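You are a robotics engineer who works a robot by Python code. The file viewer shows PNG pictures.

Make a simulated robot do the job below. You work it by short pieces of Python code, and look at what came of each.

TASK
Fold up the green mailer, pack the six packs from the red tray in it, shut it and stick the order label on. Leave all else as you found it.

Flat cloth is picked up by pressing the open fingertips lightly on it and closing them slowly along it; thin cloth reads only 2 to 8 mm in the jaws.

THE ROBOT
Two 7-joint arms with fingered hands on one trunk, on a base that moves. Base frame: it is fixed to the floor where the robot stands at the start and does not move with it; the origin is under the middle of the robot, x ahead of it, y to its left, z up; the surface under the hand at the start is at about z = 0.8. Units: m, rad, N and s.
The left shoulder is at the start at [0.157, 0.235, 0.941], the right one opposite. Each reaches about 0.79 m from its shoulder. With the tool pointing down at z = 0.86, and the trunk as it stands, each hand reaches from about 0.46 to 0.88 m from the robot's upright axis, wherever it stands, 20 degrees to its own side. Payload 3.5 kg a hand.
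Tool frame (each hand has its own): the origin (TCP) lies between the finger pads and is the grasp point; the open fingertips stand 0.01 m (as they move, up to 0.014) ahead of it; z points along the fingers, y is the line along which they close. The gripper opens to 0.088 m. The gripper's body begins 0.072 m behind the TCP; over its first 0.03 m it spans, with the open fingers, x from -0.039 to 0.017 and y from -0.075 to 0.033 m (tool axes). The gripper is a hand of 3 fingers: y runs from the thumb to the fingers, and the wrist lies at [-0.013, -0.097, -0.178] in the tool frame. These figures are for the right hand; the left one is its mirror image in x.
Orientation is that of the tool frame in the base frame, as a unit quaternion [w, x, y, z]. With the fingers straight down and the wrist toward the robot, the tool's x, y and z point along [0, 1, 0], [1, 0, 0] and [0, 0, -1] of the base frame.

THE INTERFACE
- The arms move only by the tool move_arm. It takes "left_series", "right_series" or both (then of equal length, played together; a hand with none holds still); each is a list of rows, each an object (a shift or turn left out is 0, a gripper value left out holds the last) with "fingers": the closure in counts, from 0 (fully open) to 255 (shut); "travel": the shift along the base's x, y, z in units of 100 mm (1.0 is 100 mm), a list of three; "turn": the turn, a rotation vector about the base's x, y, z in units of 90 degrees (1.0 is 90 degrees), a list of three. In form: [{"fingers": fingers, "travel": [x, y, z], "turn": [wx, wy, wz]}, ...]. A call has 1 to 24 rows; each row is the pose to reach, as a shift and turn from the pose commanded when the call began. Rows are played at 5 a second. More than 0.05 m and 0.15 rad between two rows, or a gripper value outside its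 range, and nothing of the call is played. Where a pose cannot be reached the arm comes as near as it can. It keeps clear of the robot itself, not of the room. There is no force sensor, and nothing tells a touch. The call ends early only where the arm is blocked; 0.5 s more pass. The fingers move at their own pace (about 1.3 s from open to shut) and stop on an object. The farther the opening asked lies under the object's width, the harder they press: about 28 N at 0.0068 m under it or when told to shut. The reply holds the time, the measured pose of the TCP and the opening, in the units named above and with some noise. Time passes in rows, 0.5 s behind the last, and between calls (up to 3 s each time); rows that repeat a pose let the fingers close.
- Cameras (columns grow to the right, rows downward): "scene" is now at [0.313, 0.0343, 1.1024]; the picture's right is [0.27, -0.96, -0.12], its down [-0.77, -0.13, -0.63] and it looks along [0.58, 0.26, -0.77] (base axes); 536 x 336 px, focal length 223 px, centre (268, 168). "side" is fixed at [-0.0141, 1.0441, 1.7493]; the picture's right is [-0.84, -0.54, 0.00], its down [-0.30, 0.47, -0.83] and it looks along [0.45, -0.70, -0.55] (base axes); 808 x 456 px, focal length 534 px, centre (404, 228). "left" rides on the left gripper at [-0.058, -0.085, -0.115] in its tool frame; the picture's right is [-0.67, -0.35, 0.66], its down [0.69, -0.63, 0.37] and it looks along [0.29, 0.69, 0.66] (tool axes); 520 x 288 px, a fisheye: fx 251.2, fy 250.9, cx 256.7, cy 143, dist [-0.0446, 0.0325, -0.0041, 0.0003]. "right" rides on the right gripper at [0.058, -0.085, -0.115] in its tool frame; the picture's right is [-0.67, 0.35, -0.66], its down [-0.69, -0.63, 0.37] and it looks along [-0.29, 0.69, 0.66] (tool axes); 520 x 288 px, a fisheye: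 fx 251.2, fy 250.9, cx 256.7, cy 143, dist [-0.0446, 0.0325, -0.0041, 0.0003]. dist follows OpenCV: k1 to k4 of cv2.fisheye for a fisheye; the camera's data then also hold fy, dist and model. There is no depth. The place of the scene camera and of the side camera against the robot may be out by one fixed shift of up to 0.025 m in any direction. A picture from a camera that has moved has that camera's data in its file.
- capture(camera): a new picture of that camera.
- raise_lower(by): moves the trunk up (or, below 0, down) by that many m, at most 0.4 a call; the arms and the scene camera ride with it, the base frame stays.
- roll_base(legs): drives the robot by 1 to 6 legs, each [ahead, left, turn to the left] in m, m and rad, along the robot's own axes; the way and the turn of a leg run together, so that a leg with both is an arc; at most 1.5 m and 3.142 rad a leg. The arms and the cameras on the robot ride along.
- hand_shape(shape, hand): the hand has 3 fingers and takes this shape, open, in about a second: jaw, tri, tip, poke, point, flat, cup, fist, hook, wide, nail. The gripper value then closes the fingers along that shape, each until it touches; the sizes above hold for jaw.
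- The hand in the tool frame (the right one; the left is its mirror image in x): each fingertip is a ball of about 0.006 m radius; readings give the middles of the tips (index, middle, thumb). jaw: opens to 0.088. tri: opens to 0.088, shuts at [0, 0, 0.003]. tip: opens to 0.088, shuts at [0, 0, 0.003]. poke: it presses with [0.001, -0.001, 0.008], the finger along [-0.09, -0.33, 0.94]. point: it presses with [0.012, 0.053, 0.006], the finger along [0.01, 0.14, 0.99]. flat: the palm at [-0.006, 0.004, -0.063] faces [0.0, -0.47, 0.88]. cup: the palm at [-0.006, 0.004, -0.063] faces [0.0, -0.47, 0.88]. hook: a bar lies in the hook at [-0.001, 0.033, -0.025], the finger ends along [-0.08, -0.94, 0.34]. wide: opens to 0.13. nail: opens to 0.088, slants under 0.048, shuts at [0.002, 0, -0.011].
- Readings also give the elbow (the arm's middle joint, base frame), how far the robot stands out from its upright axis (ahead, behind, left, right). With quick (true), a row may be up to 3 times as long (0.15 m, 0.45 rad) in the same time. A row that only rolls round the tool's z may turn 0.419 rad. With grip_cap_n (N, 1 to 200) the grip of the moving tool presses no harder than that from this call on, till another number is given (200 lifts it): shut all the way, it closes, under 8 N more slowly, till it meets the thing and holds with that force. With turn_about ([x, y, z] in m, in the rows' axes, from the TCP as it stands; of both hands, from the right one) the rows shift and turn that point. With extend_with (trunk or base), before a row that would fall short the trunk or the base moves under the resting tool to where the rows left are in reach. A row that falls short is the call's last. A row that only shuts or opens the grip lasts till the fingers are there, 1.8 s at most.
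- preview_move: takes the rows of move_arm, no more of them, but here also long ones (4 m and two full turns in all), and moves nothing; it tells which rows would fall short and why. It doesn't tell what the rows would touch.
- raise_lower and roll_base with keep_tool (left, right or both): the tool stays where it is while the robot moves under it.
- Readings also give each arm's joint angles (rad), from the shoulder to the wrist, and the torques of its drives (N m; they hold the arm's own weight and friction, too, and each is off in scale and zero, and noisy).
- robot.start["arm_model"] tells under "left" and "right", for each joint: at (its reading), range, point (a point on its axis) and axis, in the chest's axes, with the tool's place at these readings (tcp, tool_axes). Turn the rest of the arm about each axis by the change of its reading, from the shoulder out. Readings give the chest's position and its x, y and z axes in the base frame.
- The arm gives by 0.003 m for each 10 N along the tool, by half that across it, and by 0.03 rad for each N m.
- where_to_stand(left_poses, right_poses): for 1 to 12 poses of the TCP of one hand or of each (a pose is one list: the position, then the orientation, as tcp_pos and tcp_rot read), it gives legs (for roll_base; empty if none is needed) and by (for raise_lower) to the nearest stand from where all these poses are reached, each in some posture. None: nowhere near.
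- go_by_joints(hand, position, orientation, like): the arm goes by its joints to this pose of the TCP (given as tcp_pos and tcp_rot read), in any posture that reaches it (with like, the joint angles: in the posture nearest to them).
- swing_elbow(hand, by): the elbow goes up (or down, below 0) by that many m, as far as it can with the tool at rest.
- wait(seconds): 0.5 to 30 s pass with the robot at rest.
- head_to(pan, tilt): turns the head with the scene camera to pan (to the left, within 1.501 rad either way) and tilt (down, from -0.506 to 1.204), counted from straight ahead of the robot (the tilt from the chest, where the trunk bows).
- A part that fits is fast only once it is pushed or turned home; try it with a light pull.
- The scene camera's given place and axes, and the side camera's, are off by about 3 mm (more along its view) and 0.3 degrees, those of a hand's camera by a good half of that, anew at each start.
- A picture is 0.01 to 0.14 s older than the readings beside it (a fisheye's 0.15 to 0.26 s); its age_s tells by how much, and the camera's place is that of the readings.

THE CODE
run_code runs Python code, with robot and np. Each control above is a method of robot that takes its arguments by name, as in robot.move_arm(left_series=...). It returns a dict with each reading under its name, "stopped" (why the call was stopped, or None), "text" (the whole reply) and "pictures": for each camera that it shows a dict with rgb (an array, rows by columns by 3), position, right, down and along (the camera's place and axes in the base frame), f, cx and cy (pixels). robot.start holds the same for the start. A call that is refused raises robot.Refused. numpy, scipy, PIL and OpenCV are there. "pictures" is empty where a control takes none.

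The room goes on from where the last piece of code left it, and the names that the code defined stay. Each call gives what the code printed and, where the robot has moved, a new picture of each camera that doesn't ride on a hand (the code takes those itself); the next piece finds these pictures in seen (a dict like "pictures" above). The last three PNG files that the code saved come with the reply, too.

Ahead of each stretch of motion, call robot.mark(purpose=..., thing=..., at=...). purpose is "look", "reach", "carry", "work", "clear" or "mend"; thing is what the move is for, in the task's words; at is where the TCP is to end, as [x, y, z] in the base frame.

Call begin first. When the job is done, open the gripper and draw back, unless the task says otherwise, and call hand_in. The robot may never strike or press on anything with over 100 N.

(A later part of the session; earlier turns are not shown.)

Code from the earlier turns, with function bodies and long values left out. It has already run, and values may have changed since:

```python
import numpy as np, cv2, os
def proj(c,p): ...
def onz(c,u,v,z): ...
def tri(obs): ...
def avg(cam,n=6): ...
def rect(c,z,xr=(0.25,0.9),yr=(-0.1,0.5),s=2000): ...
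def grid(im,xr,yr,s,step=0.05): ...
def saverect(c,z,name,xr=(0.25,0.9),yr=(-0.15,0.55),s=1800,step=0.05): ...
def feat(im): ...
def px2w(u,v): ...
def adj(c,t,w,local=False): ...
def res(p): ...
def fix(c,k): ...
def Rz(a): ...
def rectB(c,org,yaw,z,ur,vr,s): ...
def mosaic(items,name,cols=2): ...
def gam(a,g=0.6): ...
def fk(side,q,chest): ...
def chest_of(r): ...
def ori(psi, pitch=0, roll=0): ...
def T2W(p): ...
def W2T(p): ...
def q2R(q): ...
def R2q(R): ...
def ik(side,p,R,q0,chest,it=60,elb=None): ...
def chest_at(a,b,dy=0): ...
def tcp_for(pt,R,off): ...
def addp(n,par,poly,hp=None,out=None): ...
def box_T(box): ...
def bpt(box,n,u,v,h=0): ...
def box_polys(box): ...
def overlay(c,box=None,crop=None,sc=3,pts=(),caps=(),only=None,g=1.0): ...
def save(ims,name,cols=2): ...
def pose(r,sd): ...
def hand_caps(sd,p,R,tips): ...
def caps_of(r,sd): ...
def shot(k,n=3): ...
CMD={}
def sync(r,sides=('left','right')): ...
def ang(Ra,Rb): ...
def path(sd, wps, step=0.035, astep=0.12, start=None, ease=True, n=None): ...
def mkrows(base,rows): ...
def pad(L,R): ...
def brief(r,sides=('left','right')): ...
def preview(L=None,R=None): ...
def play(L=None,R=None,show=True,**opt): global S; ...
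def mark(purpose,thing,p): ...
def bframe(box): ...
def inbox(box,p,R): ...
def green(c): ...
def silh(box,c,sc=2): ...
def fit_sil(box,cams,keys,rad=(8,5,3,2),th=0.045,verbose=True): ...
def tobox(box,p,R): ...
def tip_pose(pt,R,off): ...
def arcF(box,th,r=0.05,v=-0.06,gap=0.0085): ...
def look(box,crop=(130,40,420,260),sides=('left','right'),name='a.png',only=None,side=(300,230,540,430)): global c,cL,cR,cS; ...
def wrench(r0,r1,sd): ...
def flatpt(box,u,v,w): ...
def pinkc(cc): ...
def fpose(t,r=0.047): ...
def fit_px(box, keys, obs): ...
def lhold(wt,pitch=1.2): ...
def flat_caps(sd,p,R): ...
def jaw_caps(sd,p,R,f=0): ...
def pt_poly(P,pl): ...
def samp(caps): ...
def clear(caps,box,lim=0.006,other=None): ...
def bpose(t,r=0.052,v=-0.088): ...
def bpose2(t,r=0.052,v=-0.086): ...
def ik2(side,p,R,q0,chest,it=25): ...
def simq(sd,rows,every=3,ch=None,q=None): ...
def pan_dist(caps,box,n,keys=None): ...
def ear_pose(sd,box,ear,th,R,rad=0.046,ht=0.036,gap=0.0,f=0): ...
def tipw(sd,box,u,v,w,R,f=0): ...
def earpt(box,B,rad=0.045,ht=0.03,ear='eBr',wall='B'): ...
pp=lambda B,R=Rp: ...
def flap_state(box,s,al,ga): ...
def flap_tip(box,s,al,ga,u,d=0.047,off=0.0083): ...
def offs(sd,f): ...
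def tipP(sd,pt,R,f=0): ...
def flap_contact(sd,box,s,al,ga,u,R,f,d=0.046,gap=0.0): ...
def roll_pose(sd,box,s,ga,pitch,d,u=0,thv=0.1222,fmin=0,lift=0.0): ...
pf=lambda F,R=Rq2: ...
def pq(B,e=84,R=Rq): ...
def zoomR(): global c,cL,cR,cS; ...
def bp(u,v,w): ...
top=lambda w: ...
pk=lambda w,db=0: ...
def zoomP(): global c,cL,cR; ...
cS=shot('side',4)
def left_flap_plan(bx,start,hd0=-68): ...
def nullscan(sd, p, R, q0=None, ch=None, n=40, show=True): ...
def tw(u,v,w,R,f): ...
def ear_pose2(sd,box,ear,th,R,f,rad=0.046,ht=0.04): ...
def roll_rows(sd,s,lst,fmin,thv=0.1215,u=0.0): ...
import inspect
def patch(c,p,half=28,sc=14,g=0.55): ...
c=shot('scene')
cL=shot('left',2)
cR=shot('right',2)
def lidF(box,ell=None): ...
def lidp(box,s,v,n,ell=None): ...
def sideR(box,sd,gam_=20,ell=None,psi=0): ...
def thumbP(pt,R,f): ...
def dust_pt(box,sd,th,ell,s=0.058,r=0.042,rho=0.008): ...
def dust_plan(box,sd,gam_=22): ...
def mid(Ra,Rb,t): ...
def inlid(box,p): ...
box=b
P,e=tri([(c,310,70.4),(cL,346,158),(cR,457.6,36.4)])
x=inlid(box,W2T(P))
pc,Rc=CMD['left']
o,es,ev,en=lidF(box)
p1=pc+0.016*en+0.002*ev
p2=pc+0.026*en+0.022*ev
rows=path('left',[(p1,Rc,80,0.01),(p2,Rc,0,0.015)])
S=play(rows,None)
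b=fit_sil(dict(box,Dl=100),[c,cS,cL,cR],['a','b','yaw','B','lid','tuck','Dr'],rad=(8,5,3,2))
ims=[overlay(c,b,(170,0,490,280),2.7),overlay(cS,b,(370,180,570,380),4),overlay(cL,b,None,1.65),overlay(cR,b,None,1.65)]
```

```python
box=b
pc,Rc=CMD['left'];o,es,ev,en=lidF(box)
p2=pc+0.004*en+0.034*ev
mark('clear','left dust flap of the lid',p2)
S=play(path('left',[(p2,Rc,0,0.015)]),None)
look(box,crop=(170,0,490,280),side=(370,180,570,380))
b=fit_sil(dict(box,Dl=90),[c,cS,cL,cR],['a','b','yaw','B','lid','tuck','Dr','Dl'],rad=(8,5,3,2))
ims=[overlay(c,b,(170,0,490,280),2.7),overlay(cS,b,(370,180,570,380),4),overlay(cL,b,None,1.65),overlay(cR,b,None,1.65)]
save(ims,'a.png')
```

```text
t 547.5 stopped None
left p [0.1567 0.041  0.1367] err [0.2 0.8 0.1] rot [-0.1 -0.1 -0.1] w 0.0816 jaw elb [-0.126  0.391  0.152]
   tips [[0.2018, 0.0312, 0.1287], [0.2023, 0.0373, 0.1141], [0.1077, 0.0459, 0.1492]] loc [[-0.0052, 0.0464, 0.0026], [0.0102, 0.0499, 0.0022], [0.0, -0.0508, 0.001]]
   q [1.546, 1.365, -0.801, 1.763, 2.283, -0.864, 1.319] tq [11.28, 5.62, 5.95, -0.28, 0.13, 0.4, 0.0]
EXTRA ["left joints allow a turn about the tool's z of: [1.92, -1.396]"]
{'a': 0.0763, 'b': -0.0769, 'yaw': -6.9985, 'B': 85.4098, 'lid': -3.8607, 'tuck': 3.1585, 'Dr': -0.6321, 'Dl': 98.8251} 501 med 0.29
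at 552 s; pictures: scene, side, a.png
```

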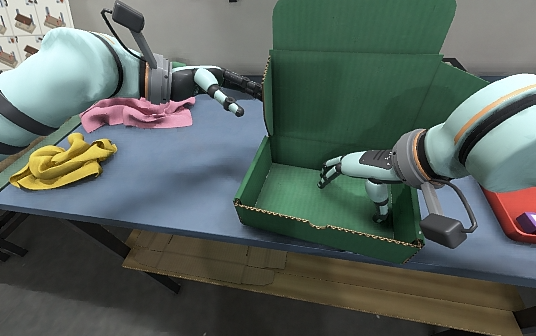

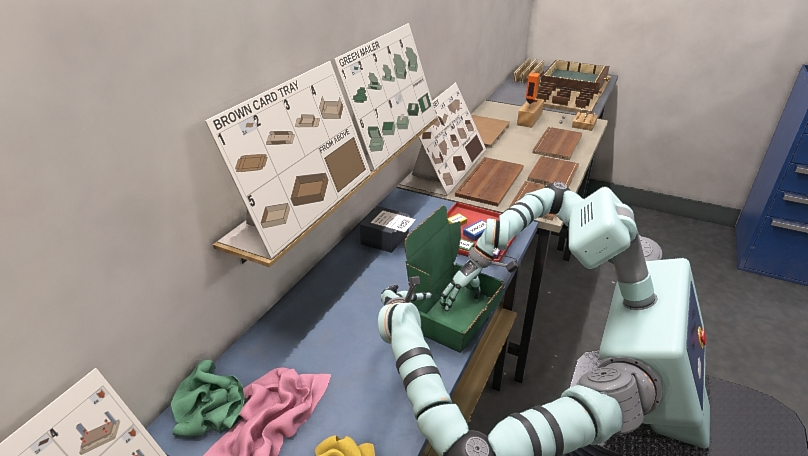

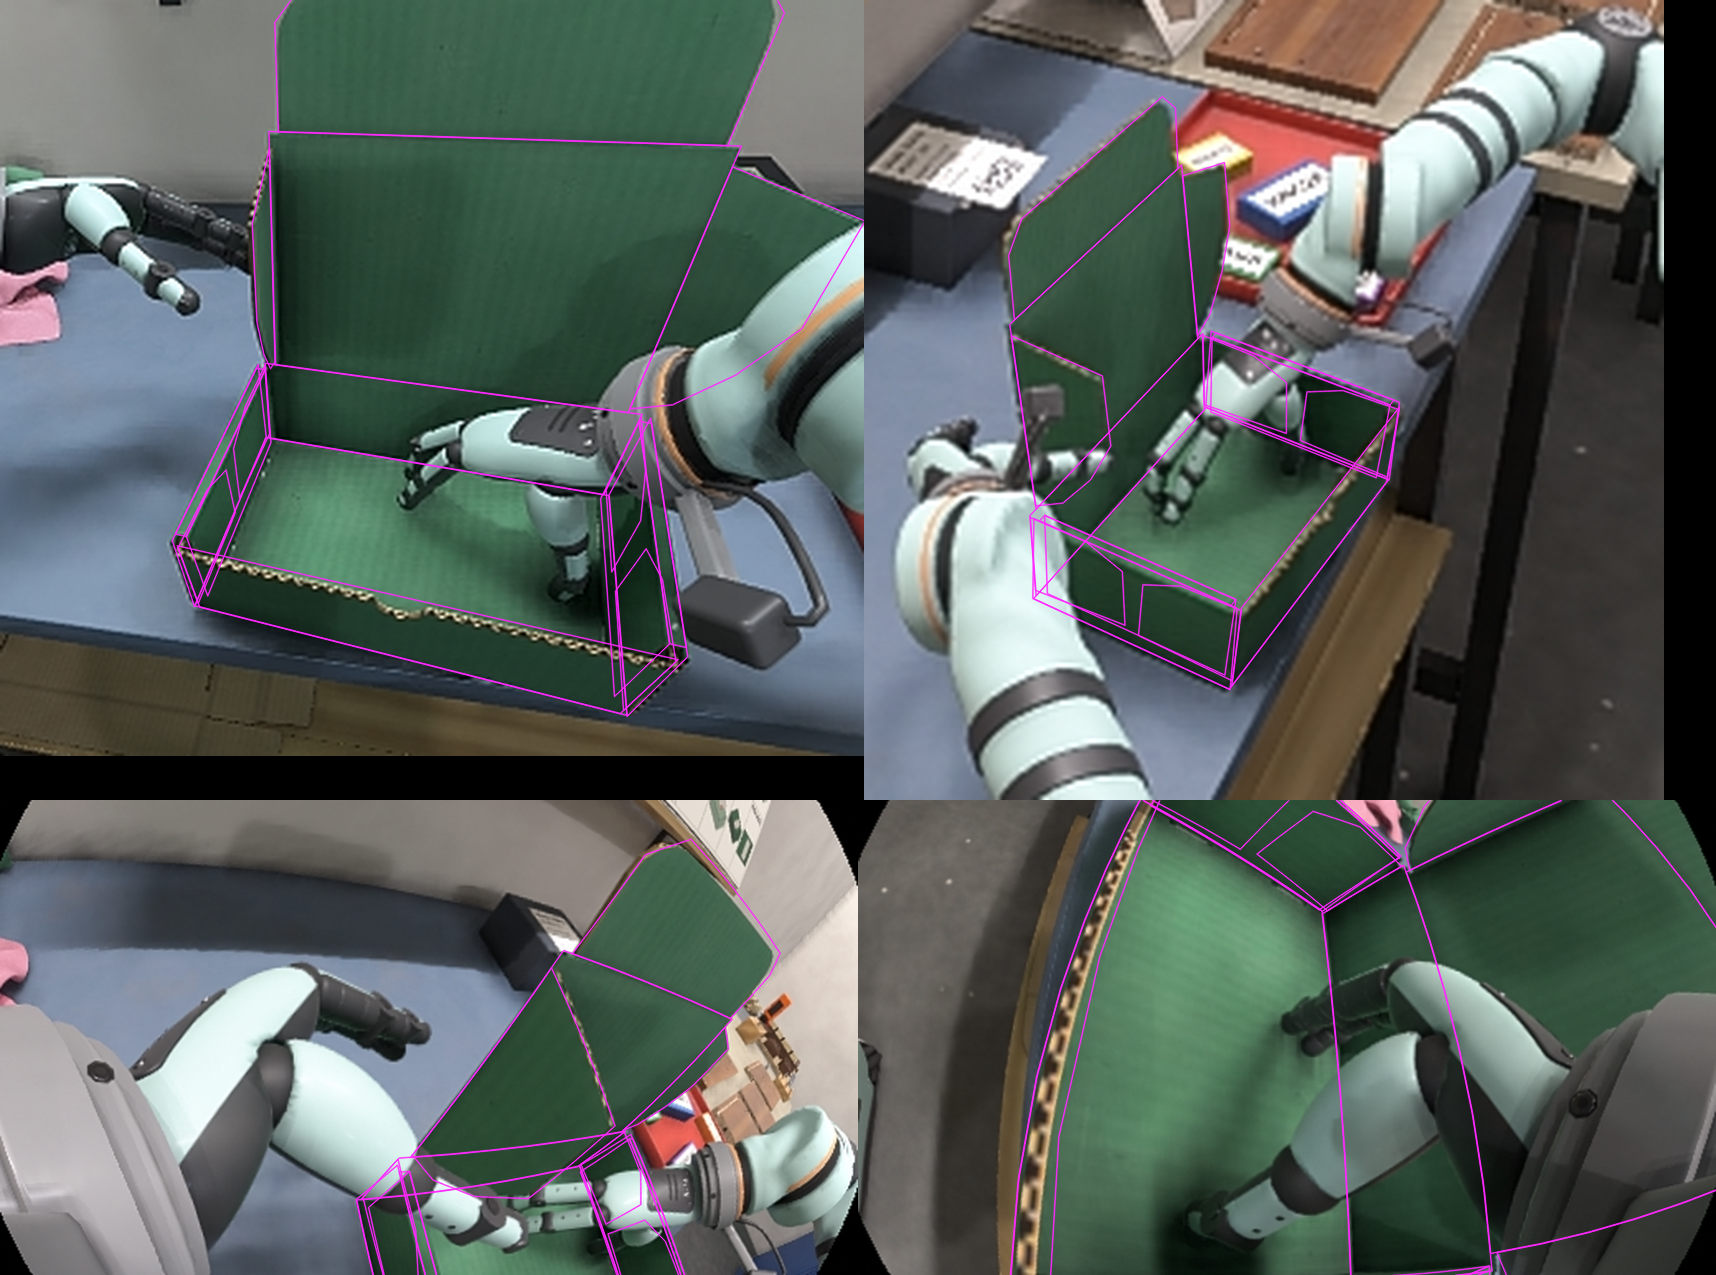

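```python
box=dict(b,tuck=0,Dr=0)
preR,aR,bR,_,_=dust_plan(box,'right');Rs=preR[0][1]
pc,Rc=CMD['right']
w1=pc+[0,0,0.085];w2=bp(0.0,-0.15,0.115);w3=bp(0.07,-0.215,0.118)
RR=path('right',[(w1,Rc,0),(w2,mid(Rc,Rs,0.3),0),(w3,mid(Rc,Rs,0.7),0)]+preR)
pl,Rl=CMD['left'];Rh=ori(-35+box['yaw'],0,0);ph=bp(-0.006,0.0,0.003)
LL=path('left',[(bp(0.02,0.165,0.135),mid(pl is None or Rl,Rh,0.3),0),(bp(-0.035,0.11,0.13),mid(Rl,Rh,0.7),0),(bp(-0.012,0.02,0.105),Rh,0),(bp(-0.006,0,0.06),Rh,0),(bp(-0.006,0,0.02),Rh,0,0.025),(ph,Rh,0,0.008)])
print(len(RR),len(LL))
(LL,RR),n=pad(LL,RR)
for i,(l_,r_) in enumerate(zip(LL,RR)):
    cl,cr=jaw_caps('left',*l_),jaw_caps('right',*r_)
    s1,s2=clear(cl,box,0.009,cr),clear(cr,box,0.009)
    if s1 or s2: print(i,'L',s1,'| R',s2)
q=simq('left',LL,4);q=simq('right',RR,4)
print(np.round(jaw_caps('right',*RR[-1])['m2'][0],3),np.round(jaw_caps('right',*RR[-1])['m2'][1],3))
```

```text
20 18
8 L m1-Dl:5 m2-Dl:4 | R 
15 L i2-floor:0 i2-table:2 m2-floor:-1 m2-table:1 th2-floor:1 th2-table:2 | R 
16 L i2-floor:-6 i2-table:-5 m2-floor:-7 m2-table:-6 th2-floor:-5 th2-table:-4 | R 
17 L i2-floor:-7 i2-table:-5 m2-floor:-7 m2-table:-6 th2-floor:-6 th2-table:-5 | R 
18 L i2-floor:-7 i2-table:-5 m2-floor:-7 m2-table:-6 th2-floor:-6 th2-table:-5 | R 
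19 L i2-floor:-7 i2-table:-5 m2-floor:-7 m2-table:-6 th2-floor:-6 th2-table:-5 | R 
0 [0.152 0.048 0.136] 0.0 [ 1.54  1.37 -0.79  1.75  2.31 -0.91  1.27] [[-0.127, 0.394, 0.153], [0.095, 0.225, 0.219]]
4 [0.104 0.082 0.134] 0.0 [ 1.57  1.49 -0.73  1.85  2.35 -1.17  1.05] [[-0.151, 0.409, 0.176], [0.061, 0.235, 0.261]]
8 [0.055 0.033 0.13 ] 0.0 [ 1.79  1.38 -0.81  2.06  2.14 -1.38  1.16] [[-0.121, 0.383, 0.196], [0.008, 0.145, 0.292]]
12 [ 0.069 -0.07   0.082] 0.0 [ 1.96  0.96 -1.02  1.99  1.82 -1.57  1.25] [[-0.039, 0.279, 0.192], [0.006, 0.004, 0.26]]
16 [ 0.07  -0.076  0.004] 0.0001 [ 1.8   0.92 -1.08  2.04  1.58 -1.49  1.27] [[-0.036, 0.28, 0.142], [0.007, -0.002, 0.182]]
19 [ 0.07  -0.076  0.003] 0.0 [ 1.79  0.92 -1.08  2.04  1.58 -1.48  1.27] [[-0.036, 0.28, 0.142], [0.007, -0.002, 0.181]]
0 [ 0.081 -0.12   0.02 ] 0.0 [ 1.9   1.11 -1.2   2.    1.78 -1.19  0.76] [[-0.06, -0.477, 0.182], [0.036, -0.207, 0.198]]
4 [ 0.072 -0.154  0.105] 0.0 [ 1.99  1.28 -1.11  2.    2.07 -1.22  0.81] [[-0.095, -0.511, 0.218], [0.029, -0.258, 0.274]]
8 [ 0.066 -0.255  0.116] 0.0 [ 1.76  1.69 -1.02  2.04  2.35 -0.98  0.69] [[-0.195, -0.582, 0.216], [0.016, -0.392, 0.257]]
12 [ 0.12  -0.299  0.118] 0.0 [ 1.65  1.72 -1.06  1.86  2.54 -0.81  0.7 ] [[-0.205, -0.588, 0.208], [0.049, -0.456, 0.225]]
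16 [ 0.197 -0.281  0.123] 0.0 [ 1.71  1.55 -1.17  1.7   2.4  -0.6   1.09] [[-0.161, -0.57, 0.193], [0.095, -0.439, 0.199]]
19 [ 0.211 -0.243  0.11 ] 0.0 [ 1.78  1.46 -1.26  1.7   2.23 -0.51  1.23] [[-0.135, -0.554, 0.19], [0.108, -0.401, 0.184]]
[ 0.259 -0.286  0.102] [ 0.257 -0.249  0.09 ]
at 552 s; pictures: none, as the robot has not moved
```

```python
LL=path('left',[(bp(0.01,0.165,0.135),mid(Rl,Rh,0.3),0),(bp(-0.047,0.11,0.13),mid(Rl,Rh,0.7),0),(bp(-0.016,0.02,0.105),Rh,0),(bp(-0.006,0,0.06),Rh,0),(bp(-0.006,0,0.02),Rh,0,0.025),(ph,Rh,0,0.008)],n=20)
for i,(l_,r_) in enumerate(zip(LL,RR)):
    cl,cr=jaw_caps('left',*l_),jaw_caps('right',*r_)
    s1=clear(cl,box,0.009,cr)
    if s1 and i<16: print(i,'L',s1)
mark('reach','right dust flap of the lid, the left hand holding the floor',preR[-1][0])
S0=S;S=play(LL,RR)
look(box,crop=(170,0,536,280),side=(370,180,570,380))
b=fit_sil(box,[c,cS,cL,cR],['a','b','yaw','B','lid','Dr','Dl'],rad=(6,4,3,2))
```

```text
t 557.3 stopped None
left p [ 0.0703 -0.0782  0.0116] err [-0.1 -2.   8.6] rot [-0.9 -1.5 -0.1] w 0.0863 jaw elb [-0.037  0.283  0.151]
   tips [[0.1013, -0.1132, 0.0103], [0.1129, -0.1044, 0.0101], [0.033, -0.0437, 0.0088]] loc [[-0.0052, 0.0464, 0.0026], [0.0091, 0.0491, 0.003], [0.0006, -0.0509, 0.0013]]
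   q [1.803, 0.927, -1.082, 2.068, 1.557, -1.473, 1.283] tq [3.94, 1.63, -2.62, -0.26, 1.27, -0.43, -0.01]
right p [ 0.2108 -0.2428  0.1088] err [-0.3 -0.3 -1. ] rot [-0.   0.1 -0.1] w 0.0862 jaw elb [-0.136 -0.555  0.193]
   tips [[0.2608, -0.2454, 0.1017], [0.2563, -0.2478, 0.0881], [0.1624, -0.2363, 0.1193]] loc [[0.0051, 0.0503, 0.0019], [-0.0091, 0.0492, 0.0045], [-0.0003, -0.0499, 0.0006]]
   q [1.759, 1.461, -1.239, 1.71, 2.217, -0.506, 1.239] tq [11.07, 5.34, 5.76, -0.6, 0.05, 0.41, 0.04]
EXTRA ["left joints allow a turn about the tool's z of: [1.92, -1.92]", "right joints allow a turn about the tool's z of: [1.571, -2.094]"]
{'a': 0.0763, 'b': -0.0784, 'yaw': -6.9927, 'B': 83.4399, 'lid': -0.1587, 'Dr': -0.7225, 'Dl': 97.8967} 465 med 0.34
at 557 s; pictures: scene, side, a.png
```

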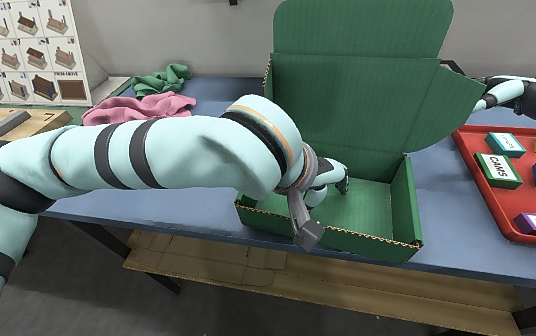

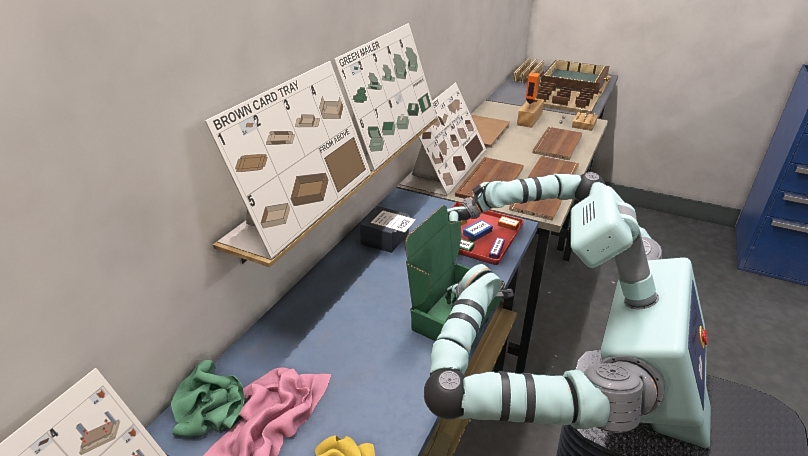

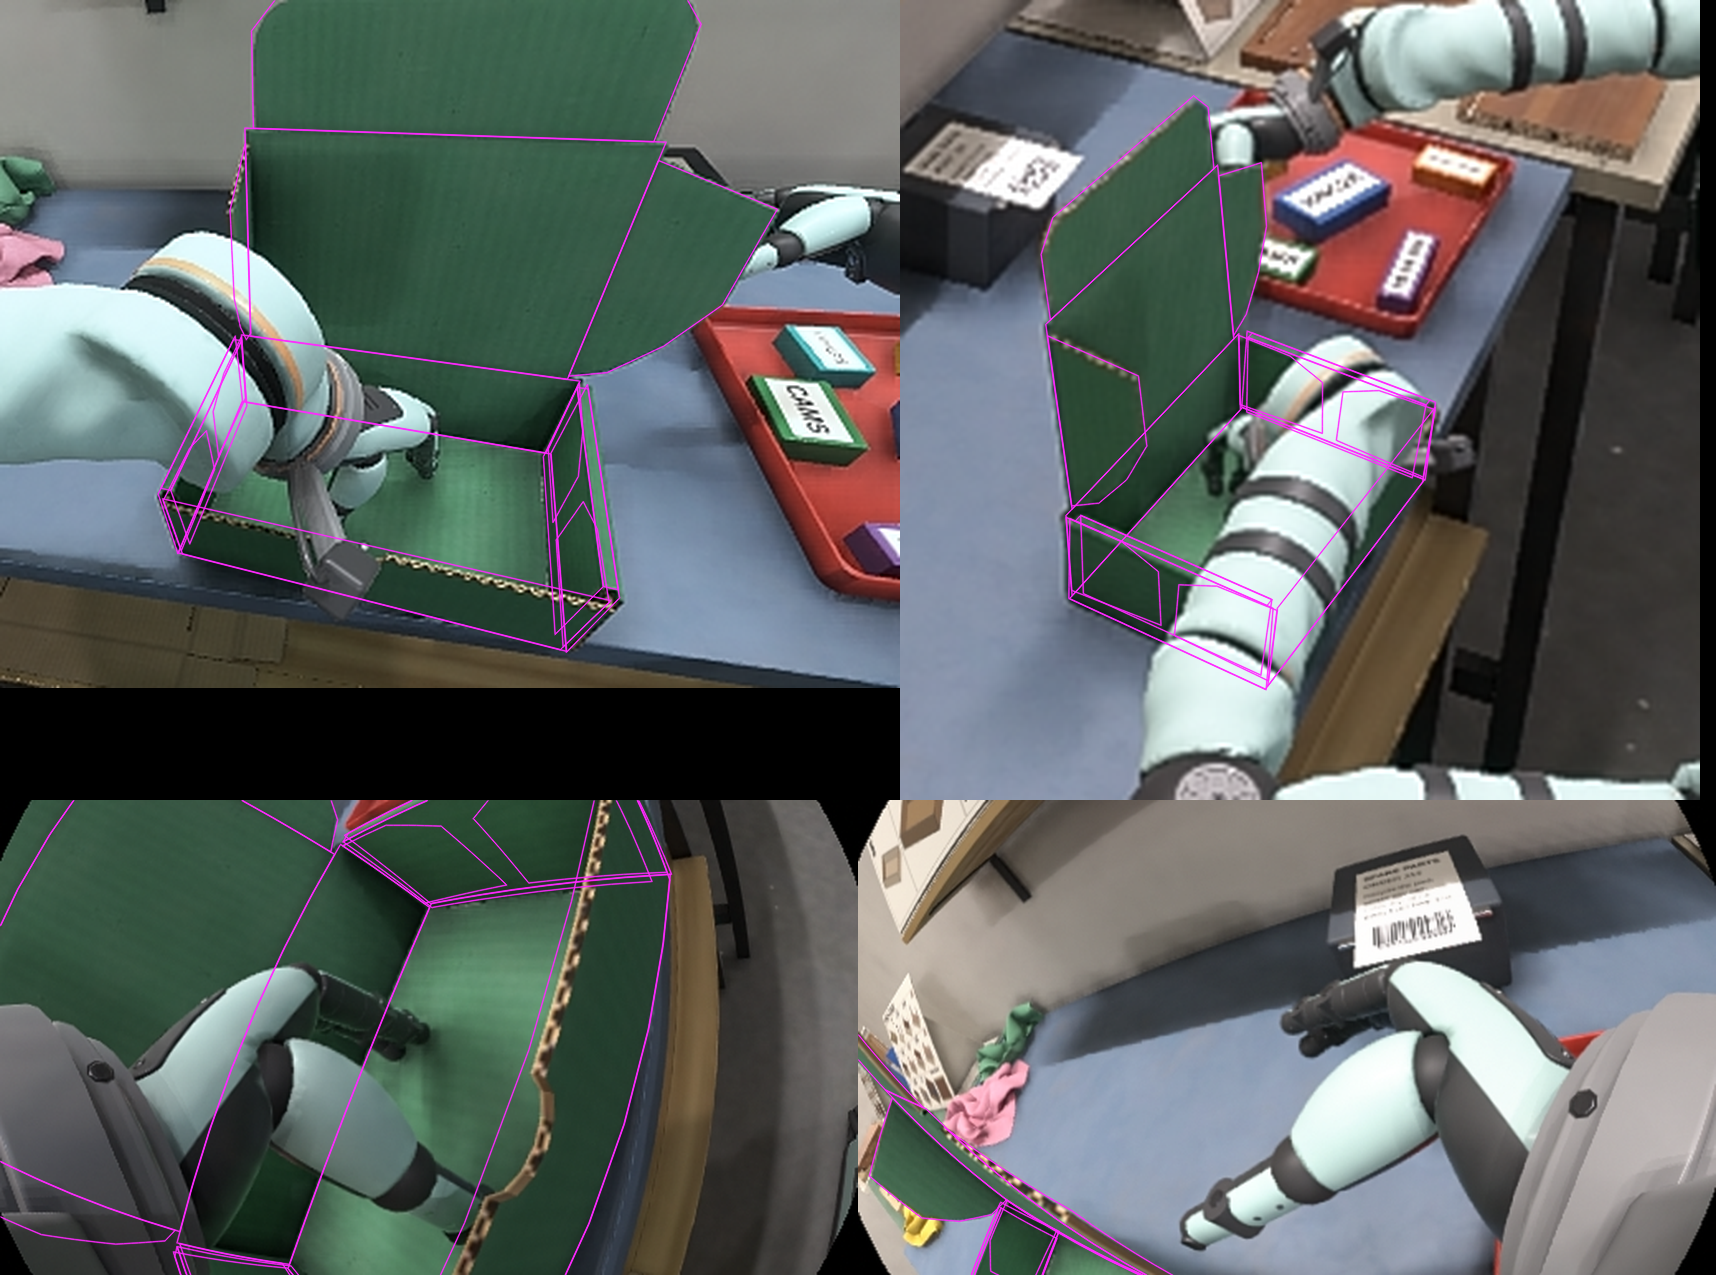

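```python
box=b;cLab=cR;R=CMD['right'][1]
st=[(0,83.5,0,0.058,0.042),(22,90,9,0.058,0.041),(42,90,15,0.061,0.041),(65,90,14,0.062,0.041),(90,90,7,0.062,0.041)]
a2=[(thumbP(dust_pt(dict(box,B=B_),'right',th,l,s=s_,r=r_),R,0),R,0,0.012) for th,B_,l,s_,r_ in st]
lc=jaw_caps('left',*pose(S,'left'),0)
for w,(th,B_,l,_,_) in zip(a2,st): print(np.round(w[0],3),clear(jaw_caps('right',*w[:3]),dict(box,B=B_,lid=l,Dr=th),0.006,lc),'|',clear({k:lc[k] for k in ('wrist','palm','i1','m1')},dict(box,B=B_,lid=l,Dr=th),0.01))
mark('work','right dust flap of the lid',a2[-1][0])
S=play(None,path('right',a2))
look(box,crop=(170,0,536,280),side=(370,180,570,380))
b=fit_sil(dict(box,B=90,lid=7,Dr=82),[c,cS,cL,cR],['a','b','yaw','B','lid','Dr','Dl'],rad=(8,5,3,2))
ims=[overlay(c,b,(170,0,536,280),2.4),overlay(cS,b,(370,180,570,380),4),overlay(cL,b,None,1.65),overlay(cR,b,None,1.65)]
save(ims,'a.png')
```

```text
[ 0.198 -0.24   0.112] th2-Dr:-1 | 
[ 0.159 -0.235  0.112] th2-Dr:-1 | 
[ 0.14  -0.227  0.109] th2-Dr:-1 | 
[ 0.131 -0.215  0.108] th2-Dr:-1 | 
[ 0.132 -0.198  0.112] th2-Dr:-1 | 
t 559.8 stopped None
right p [ 0.1313 -0.1999  0.1129] err [-1.  -1.9  0.5] rot [0.1 0.1 0. ] w 0.0862 jaw elb [-0.168 -0.566  0.221]
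   tips [[0.1813, -0.2023, 0.1058], [0.1768, -0.2047, 0.0922], [0.0791, -0.1935, 0.1242]] loc [[0.0051, 0.0503, 0.0019], [-0.0091, 0.0492, 0.0045], [-0.0005, -0.0538, 0.0002]]
   q [1.972, 1.595, -1.454, 2.096, 1.627, -0.368, 1.888] tq [9.16, 2.49, 5.41, -0.78, 0.0, 0.43, 0.03]
EXTRA ["right joints allow a turn about the tool's z of: [1.571, -6.283]"]
{'a': 0.0763, 'b': -0.0784, 'yaw': -7.0116, 'B': 91.8002, 'lid': 1.3694, 'Dr': 84.4183, 'Dl': 98.6984} 425 med 0.47
at 564 s; pictures: scene, side, a.png
```

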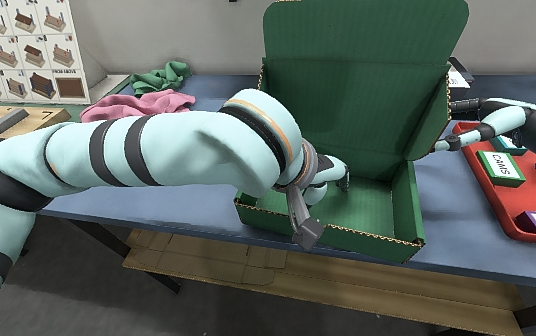

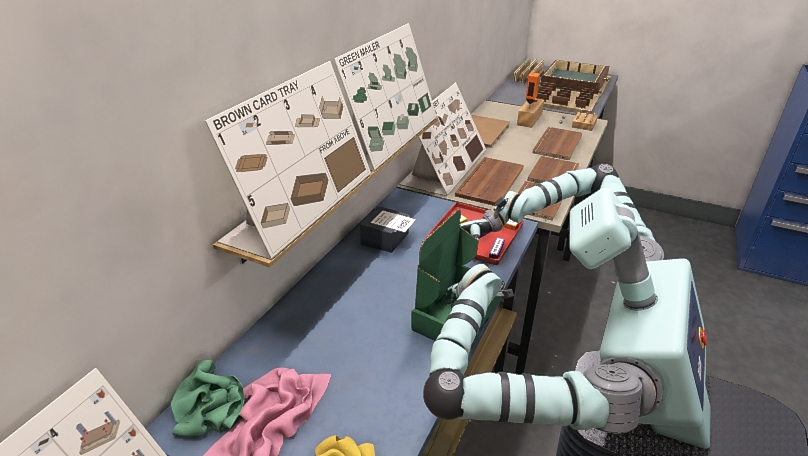

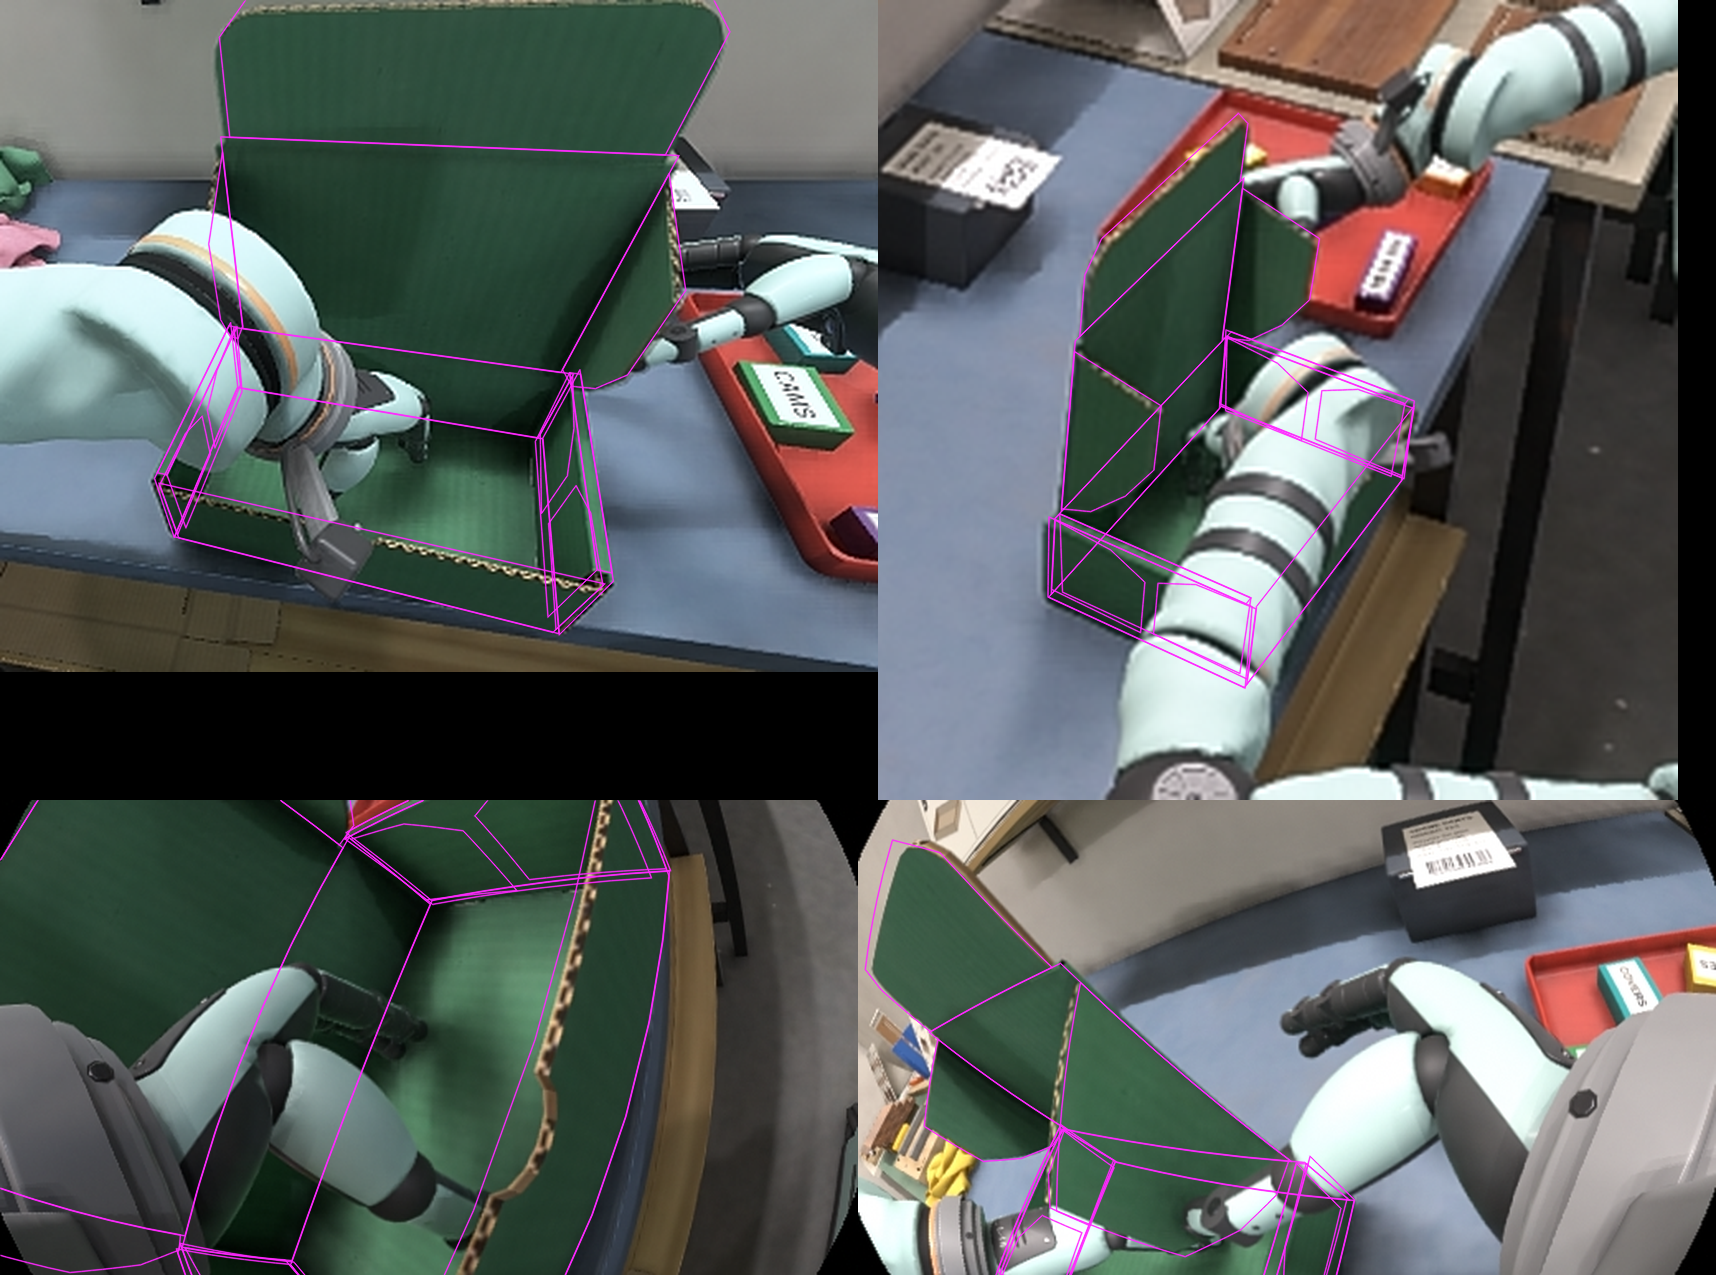

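```python
box=b;cLab2=cR
st=[(108,89,-2,70),(135,86,-9,160),(162,83.5,-16,207)]
for gam_,psi_ in ((22,0),(30,0),(30,8),(30,-8)):
    Rn=sideR(dict(box,B=85.4),'right',gam_,-8,psi_);Rl_=[mid(R,Rn,t) for t in (0.4,0.8,1)]
    a3=[(thumbP(dust_pt(dict(box,B=B_),'right',th,l,s=0.064,r=0.039),R_,f),R_,f,0.010) for (th,B_,l,f),R_ in zip(st,Rl_)]
    print(gam_,psi_,[clear(jaw_caps('right',*w[:3]),dict(box,B=B_,lid=l,Dr=th),0.006,lc) for w,(th,B_,l,f) in zip(a3,st)])
    simq('right',path('right',a3),4)
```

```text
22 0 ['th2-Dr:-0', 'i2-lid:4 m2-lid:4 th2-Dr:-0', 'i2-lid:0 m2-lid:3 th2-Dr:-1']
0 [ 0.133 -0.196  0.115] 0.0001 [ 1.97  1.57 -1.46  2.08  1.61 -0.37  1.91] [[-0.163, -0.565, 0.22], [0.03, -0.354, 0.19]]
4 [ 0.145 -0.17   0.132] 0.0001 [ 2.02  1.49 -1.44  2.03  1.57 -0.44  2.02] [[-0.141, -0.549, 0.224], [0.042, -0.328, 0.207]]
7 [ 0.165 -0.161  0.13 ] 0.0 [ 2.02  1.42 -1.45  1.94  1.6  -0.44  1.98] [[-0.125, -0.537, 0.221], [0.062, -0.319, 0.205]]
30 0 ['th2-Dr:-0', 'i2-lid:4 m2-lid:4 th2-Dr:-0', 'i1-lid:6 i2-lid:0 m2-lid:3 th2-Dr:-1']
0 [ 0.133 -0.196  0.115] 0.0001 [ 1.98  1.57 -1.46  2.08  1.63 -0.39  1.89] [[-0.163, -0.564, 0.22], [0.03, -0.353, 0.192]]
4 [ 0.145 -0.17   0.132] 0.0 [ 2.08  1.46 -1.45  1.99  1.72 -0.58  1.91] [[-0.136, -0.542, 0.232], [0.047, -0.321, 0.225]]
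7 [ 0.165 -0.161  0.131] 0.0 [ 2.09  1.39 -1.45  1.9   1.77 -0.61  1.86] [[-0.119, -0.528, 0.231], [0.068, -0.31, 0.228]]
30 8 ['th2-Dr:-0', 'i2-lid:4 m2-lid:3 th2-Dr:-0', 'i1-lid:3 i1-Dr:5 i2-lid:0 m2-lid:2 th2-Dr:-0']
0 [ 0.133 -0.196  0.115] 0.0 [ 1.98  1.57 -1.46  2.08  1.59 -0.4   1.94] [[-0.164, -0.564, 0.221], [0.029, -0.353, 0.193]]
4 [ 0.144 -0.172  0.132] 0.0 [ 2.11  1.47 -1.46  2.06  1.51 -0.68  2.24] [[-0.138, -0.542, 0.236], [0.031, -0.31, 0.229]]
7 [ 0.164 -0.163  0.131] 0.0 [ 2.13  1.39 -1.47  1.98  1.52 -0.73  2.25] [[-0.12, -0.527, 0.238], [0.049, -0.295, 0.233]]
30 -8 ['th2-Dr:-0', 'i2-lid:3 m2-lid:4 th2-Dr:-0', 'i2-lid:-0 m2-lid:3 th2-Dr:-1']
0 [ 0.133 -0.195  0.115] 0.0 [ 1.98  1.57 -1.46  2.07  1.67 -0.38  1.85] [[-0.162, -0.564, 0.22], [0.032, -0.354, 0.191]]
4 [ 0.145 -0.168  0.132] 0.0 [ 2.02  1.44 -1.4   1.92  2.   -0.55  1.55] [[-0.131, -0.542, 0.222], [0.064, -0.331, 0.221]]
7 [ 0.166 -0.158  0.131] 0.0001 [ 2.    1.36 -1.37  1.8   2.1  -0.61  1.45] [[-0.112, -0.527, 0.217], [0.09, -0.323, 0.223]]
at 564 s; pictures: none, as the robot has not moved
```

```python
Rn=sideR(dict(box,B=85.4),'right',28,-8,-4);Rl_=[mid(R,Rn,t) for t in (0.4,0.8,1)]
a3=[(thumbP(dust_pt(dict(box,B=B_),'right',th,l,s=0.064,r=0.040),R_,f),R_,f,0.010) for (th,B_,l,f),R_ in zip(st,Rl_)]
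mark('work','right dust flap of the lid',a3[-1][0])
S=play(None,path('right',a3))
look(box,crop=(170,0,536,280),side=(370,180,570,380))
b=fit_sil(dict(box,B=84,lid=-12,Dr=160),[c,cS,cL,cR],['a','b','yaw','B','lid','Dl'],rad=(8,5,3,2))
ims=[overlay(c,b,(170,0,536,280),2.4),overlay(cS,b,(370,180,570,380),4),overlay(cL,b,None,1.65),overlay(cR,b,None,1.65)]
save(ims,'a.png')
```

```text
t 566.5 stopped None
right p [ 0.165  -0.1586  0.1315] err [-0.2 -0.   0.9] rot [0.3 0.  0.1] w 0.0335 jaw elb [-0.117 -0.53   0.221]
   tips [[0.1772, -0.1553, 0.1323], [0.1776, -0.1606, 0.1199], [0.1336, -0.1555, 0.1354]] loc [[0.0048, 0.0116, 0.0019], [-0.0083, 0.015, 0.0026], [-0.002, -0.0316, 0.0028]]
   q [2.03, 1.4, -1.398, 1.881, 1.911, -0.559, 1.667] tq [11.17, 3.21, 5.12, -1.87, -0.17, 0.48, 0.07]
EXTRA ["right joints allow a turn about the tool's z of: [1.396, -2.269]"]
{'a': 0.0763, 'b': -0.0777, 'yaw': -6.4298, 'B': 84.9097, 'lid': -6.4743, 'Dl': 101.2289} 460 med 0.45
at 571 s; pictures: scene, side, a.png
```

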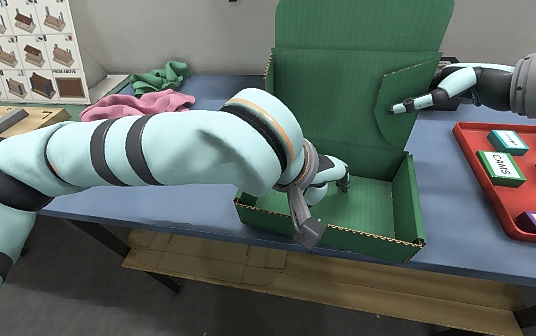

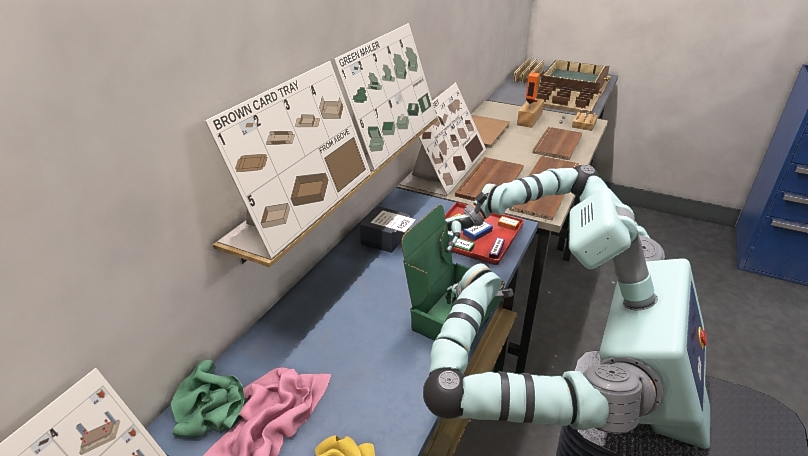

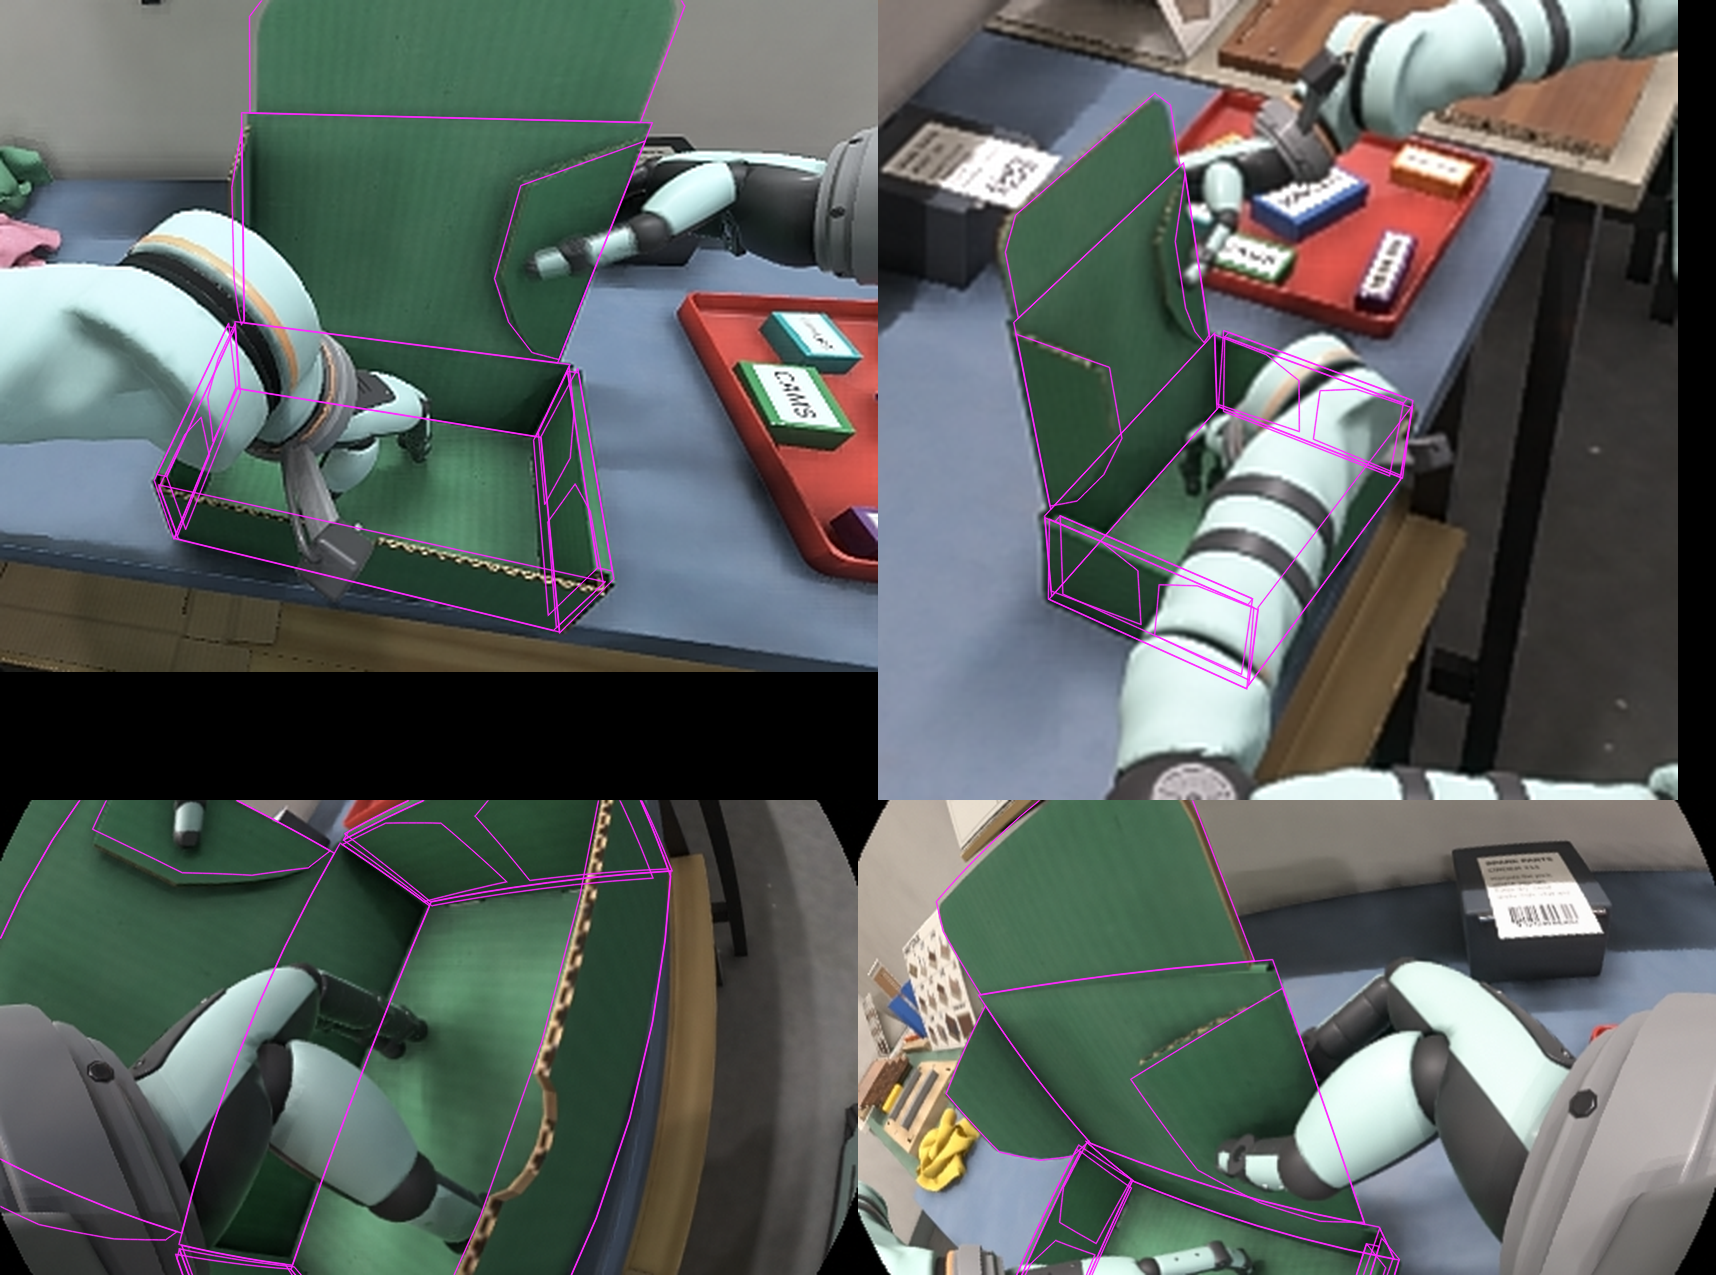

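```python
box=b
pc,Rc=CMD['right'];o,es,ev,en=lidF(box)
p0=pc-0.016*en-0.003*es
p1=pc+0.006*en-0.003*ev;p2=pc+0.022*en-0.024*ev;p3=pc+0.028*en-0.062*ev
rows=path('right',[(p0,Rc,207,0.008),(p1,Rc,80,0.01),(p2,Rc,0,0.015),(p3,Rc,0,0.018)])
fs=[r_[2] for r_ in rows];print([int(f) for f in fs])
rows=[(p,R_,207 if f>197 else f) for p,R_,f in rows]
mark('clear','right dust flap of the lid',p3)
S=play(None,rows)
robot.mark(purpose='look',thing='the six packs in the red tray',at=[float(x) for x in T2W(p3)])
r=robot.head_to(pan=-0.42,tilt=0.45)
c=shot('scene',6);cS=shot('side',6);cL=shot('left',2);cR=shot('right',2)
b=fit_sil(dict(box,lid=-8,Dr=100),[c,cS,cL,cR],['a','b','yaw','B','lid','Dr','Dl'],rad=(8,5,3,2))
save([overlay(c,b,None,3)],'a.png')
```

```text
[207, 207, 199, 160, 121, 81, 42, 3, 0, 0, 0]
t 574.4 stopped None
right p [ 0.1312 -0.2186  0.1372] err [ 0.3 -1.5  1. ] rot [ 0.2 -0.1 -0. ] w 0.0822 jaw elb [-0.172 -0.569  0.222]
   tips [[0.1791, -0.2161, 0.1297], [0.1783, -0.2217, 0.1169], [0.0829, -0.2152, 0.1471]] loc [[0.0049, 0.0482, 0.0031], [-0.0089, 0.0504, 0.0038], [-0.0003, -0.0494, 0.0012]]
   q [1.963, 1.613, -1.346, 1.997, 2.11, -0.574, 1.466] tq [8.39, 3.31, 5.64, -1.5, 0.11, 0.42, -0.02]
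EXTRA ["right joints allow a turn about the tool's z of: [1.396, -2.094]"]
{'a': 0.0776, 'b': -0.0782, 'yaw': -7.1561, 'B': 86.7085, 'lid': -4.7192, 'Dr': 107.3186, 'Dl': 101.4692} 434 med 0.61
at 583 s; pictures: scene, side, a.png
```

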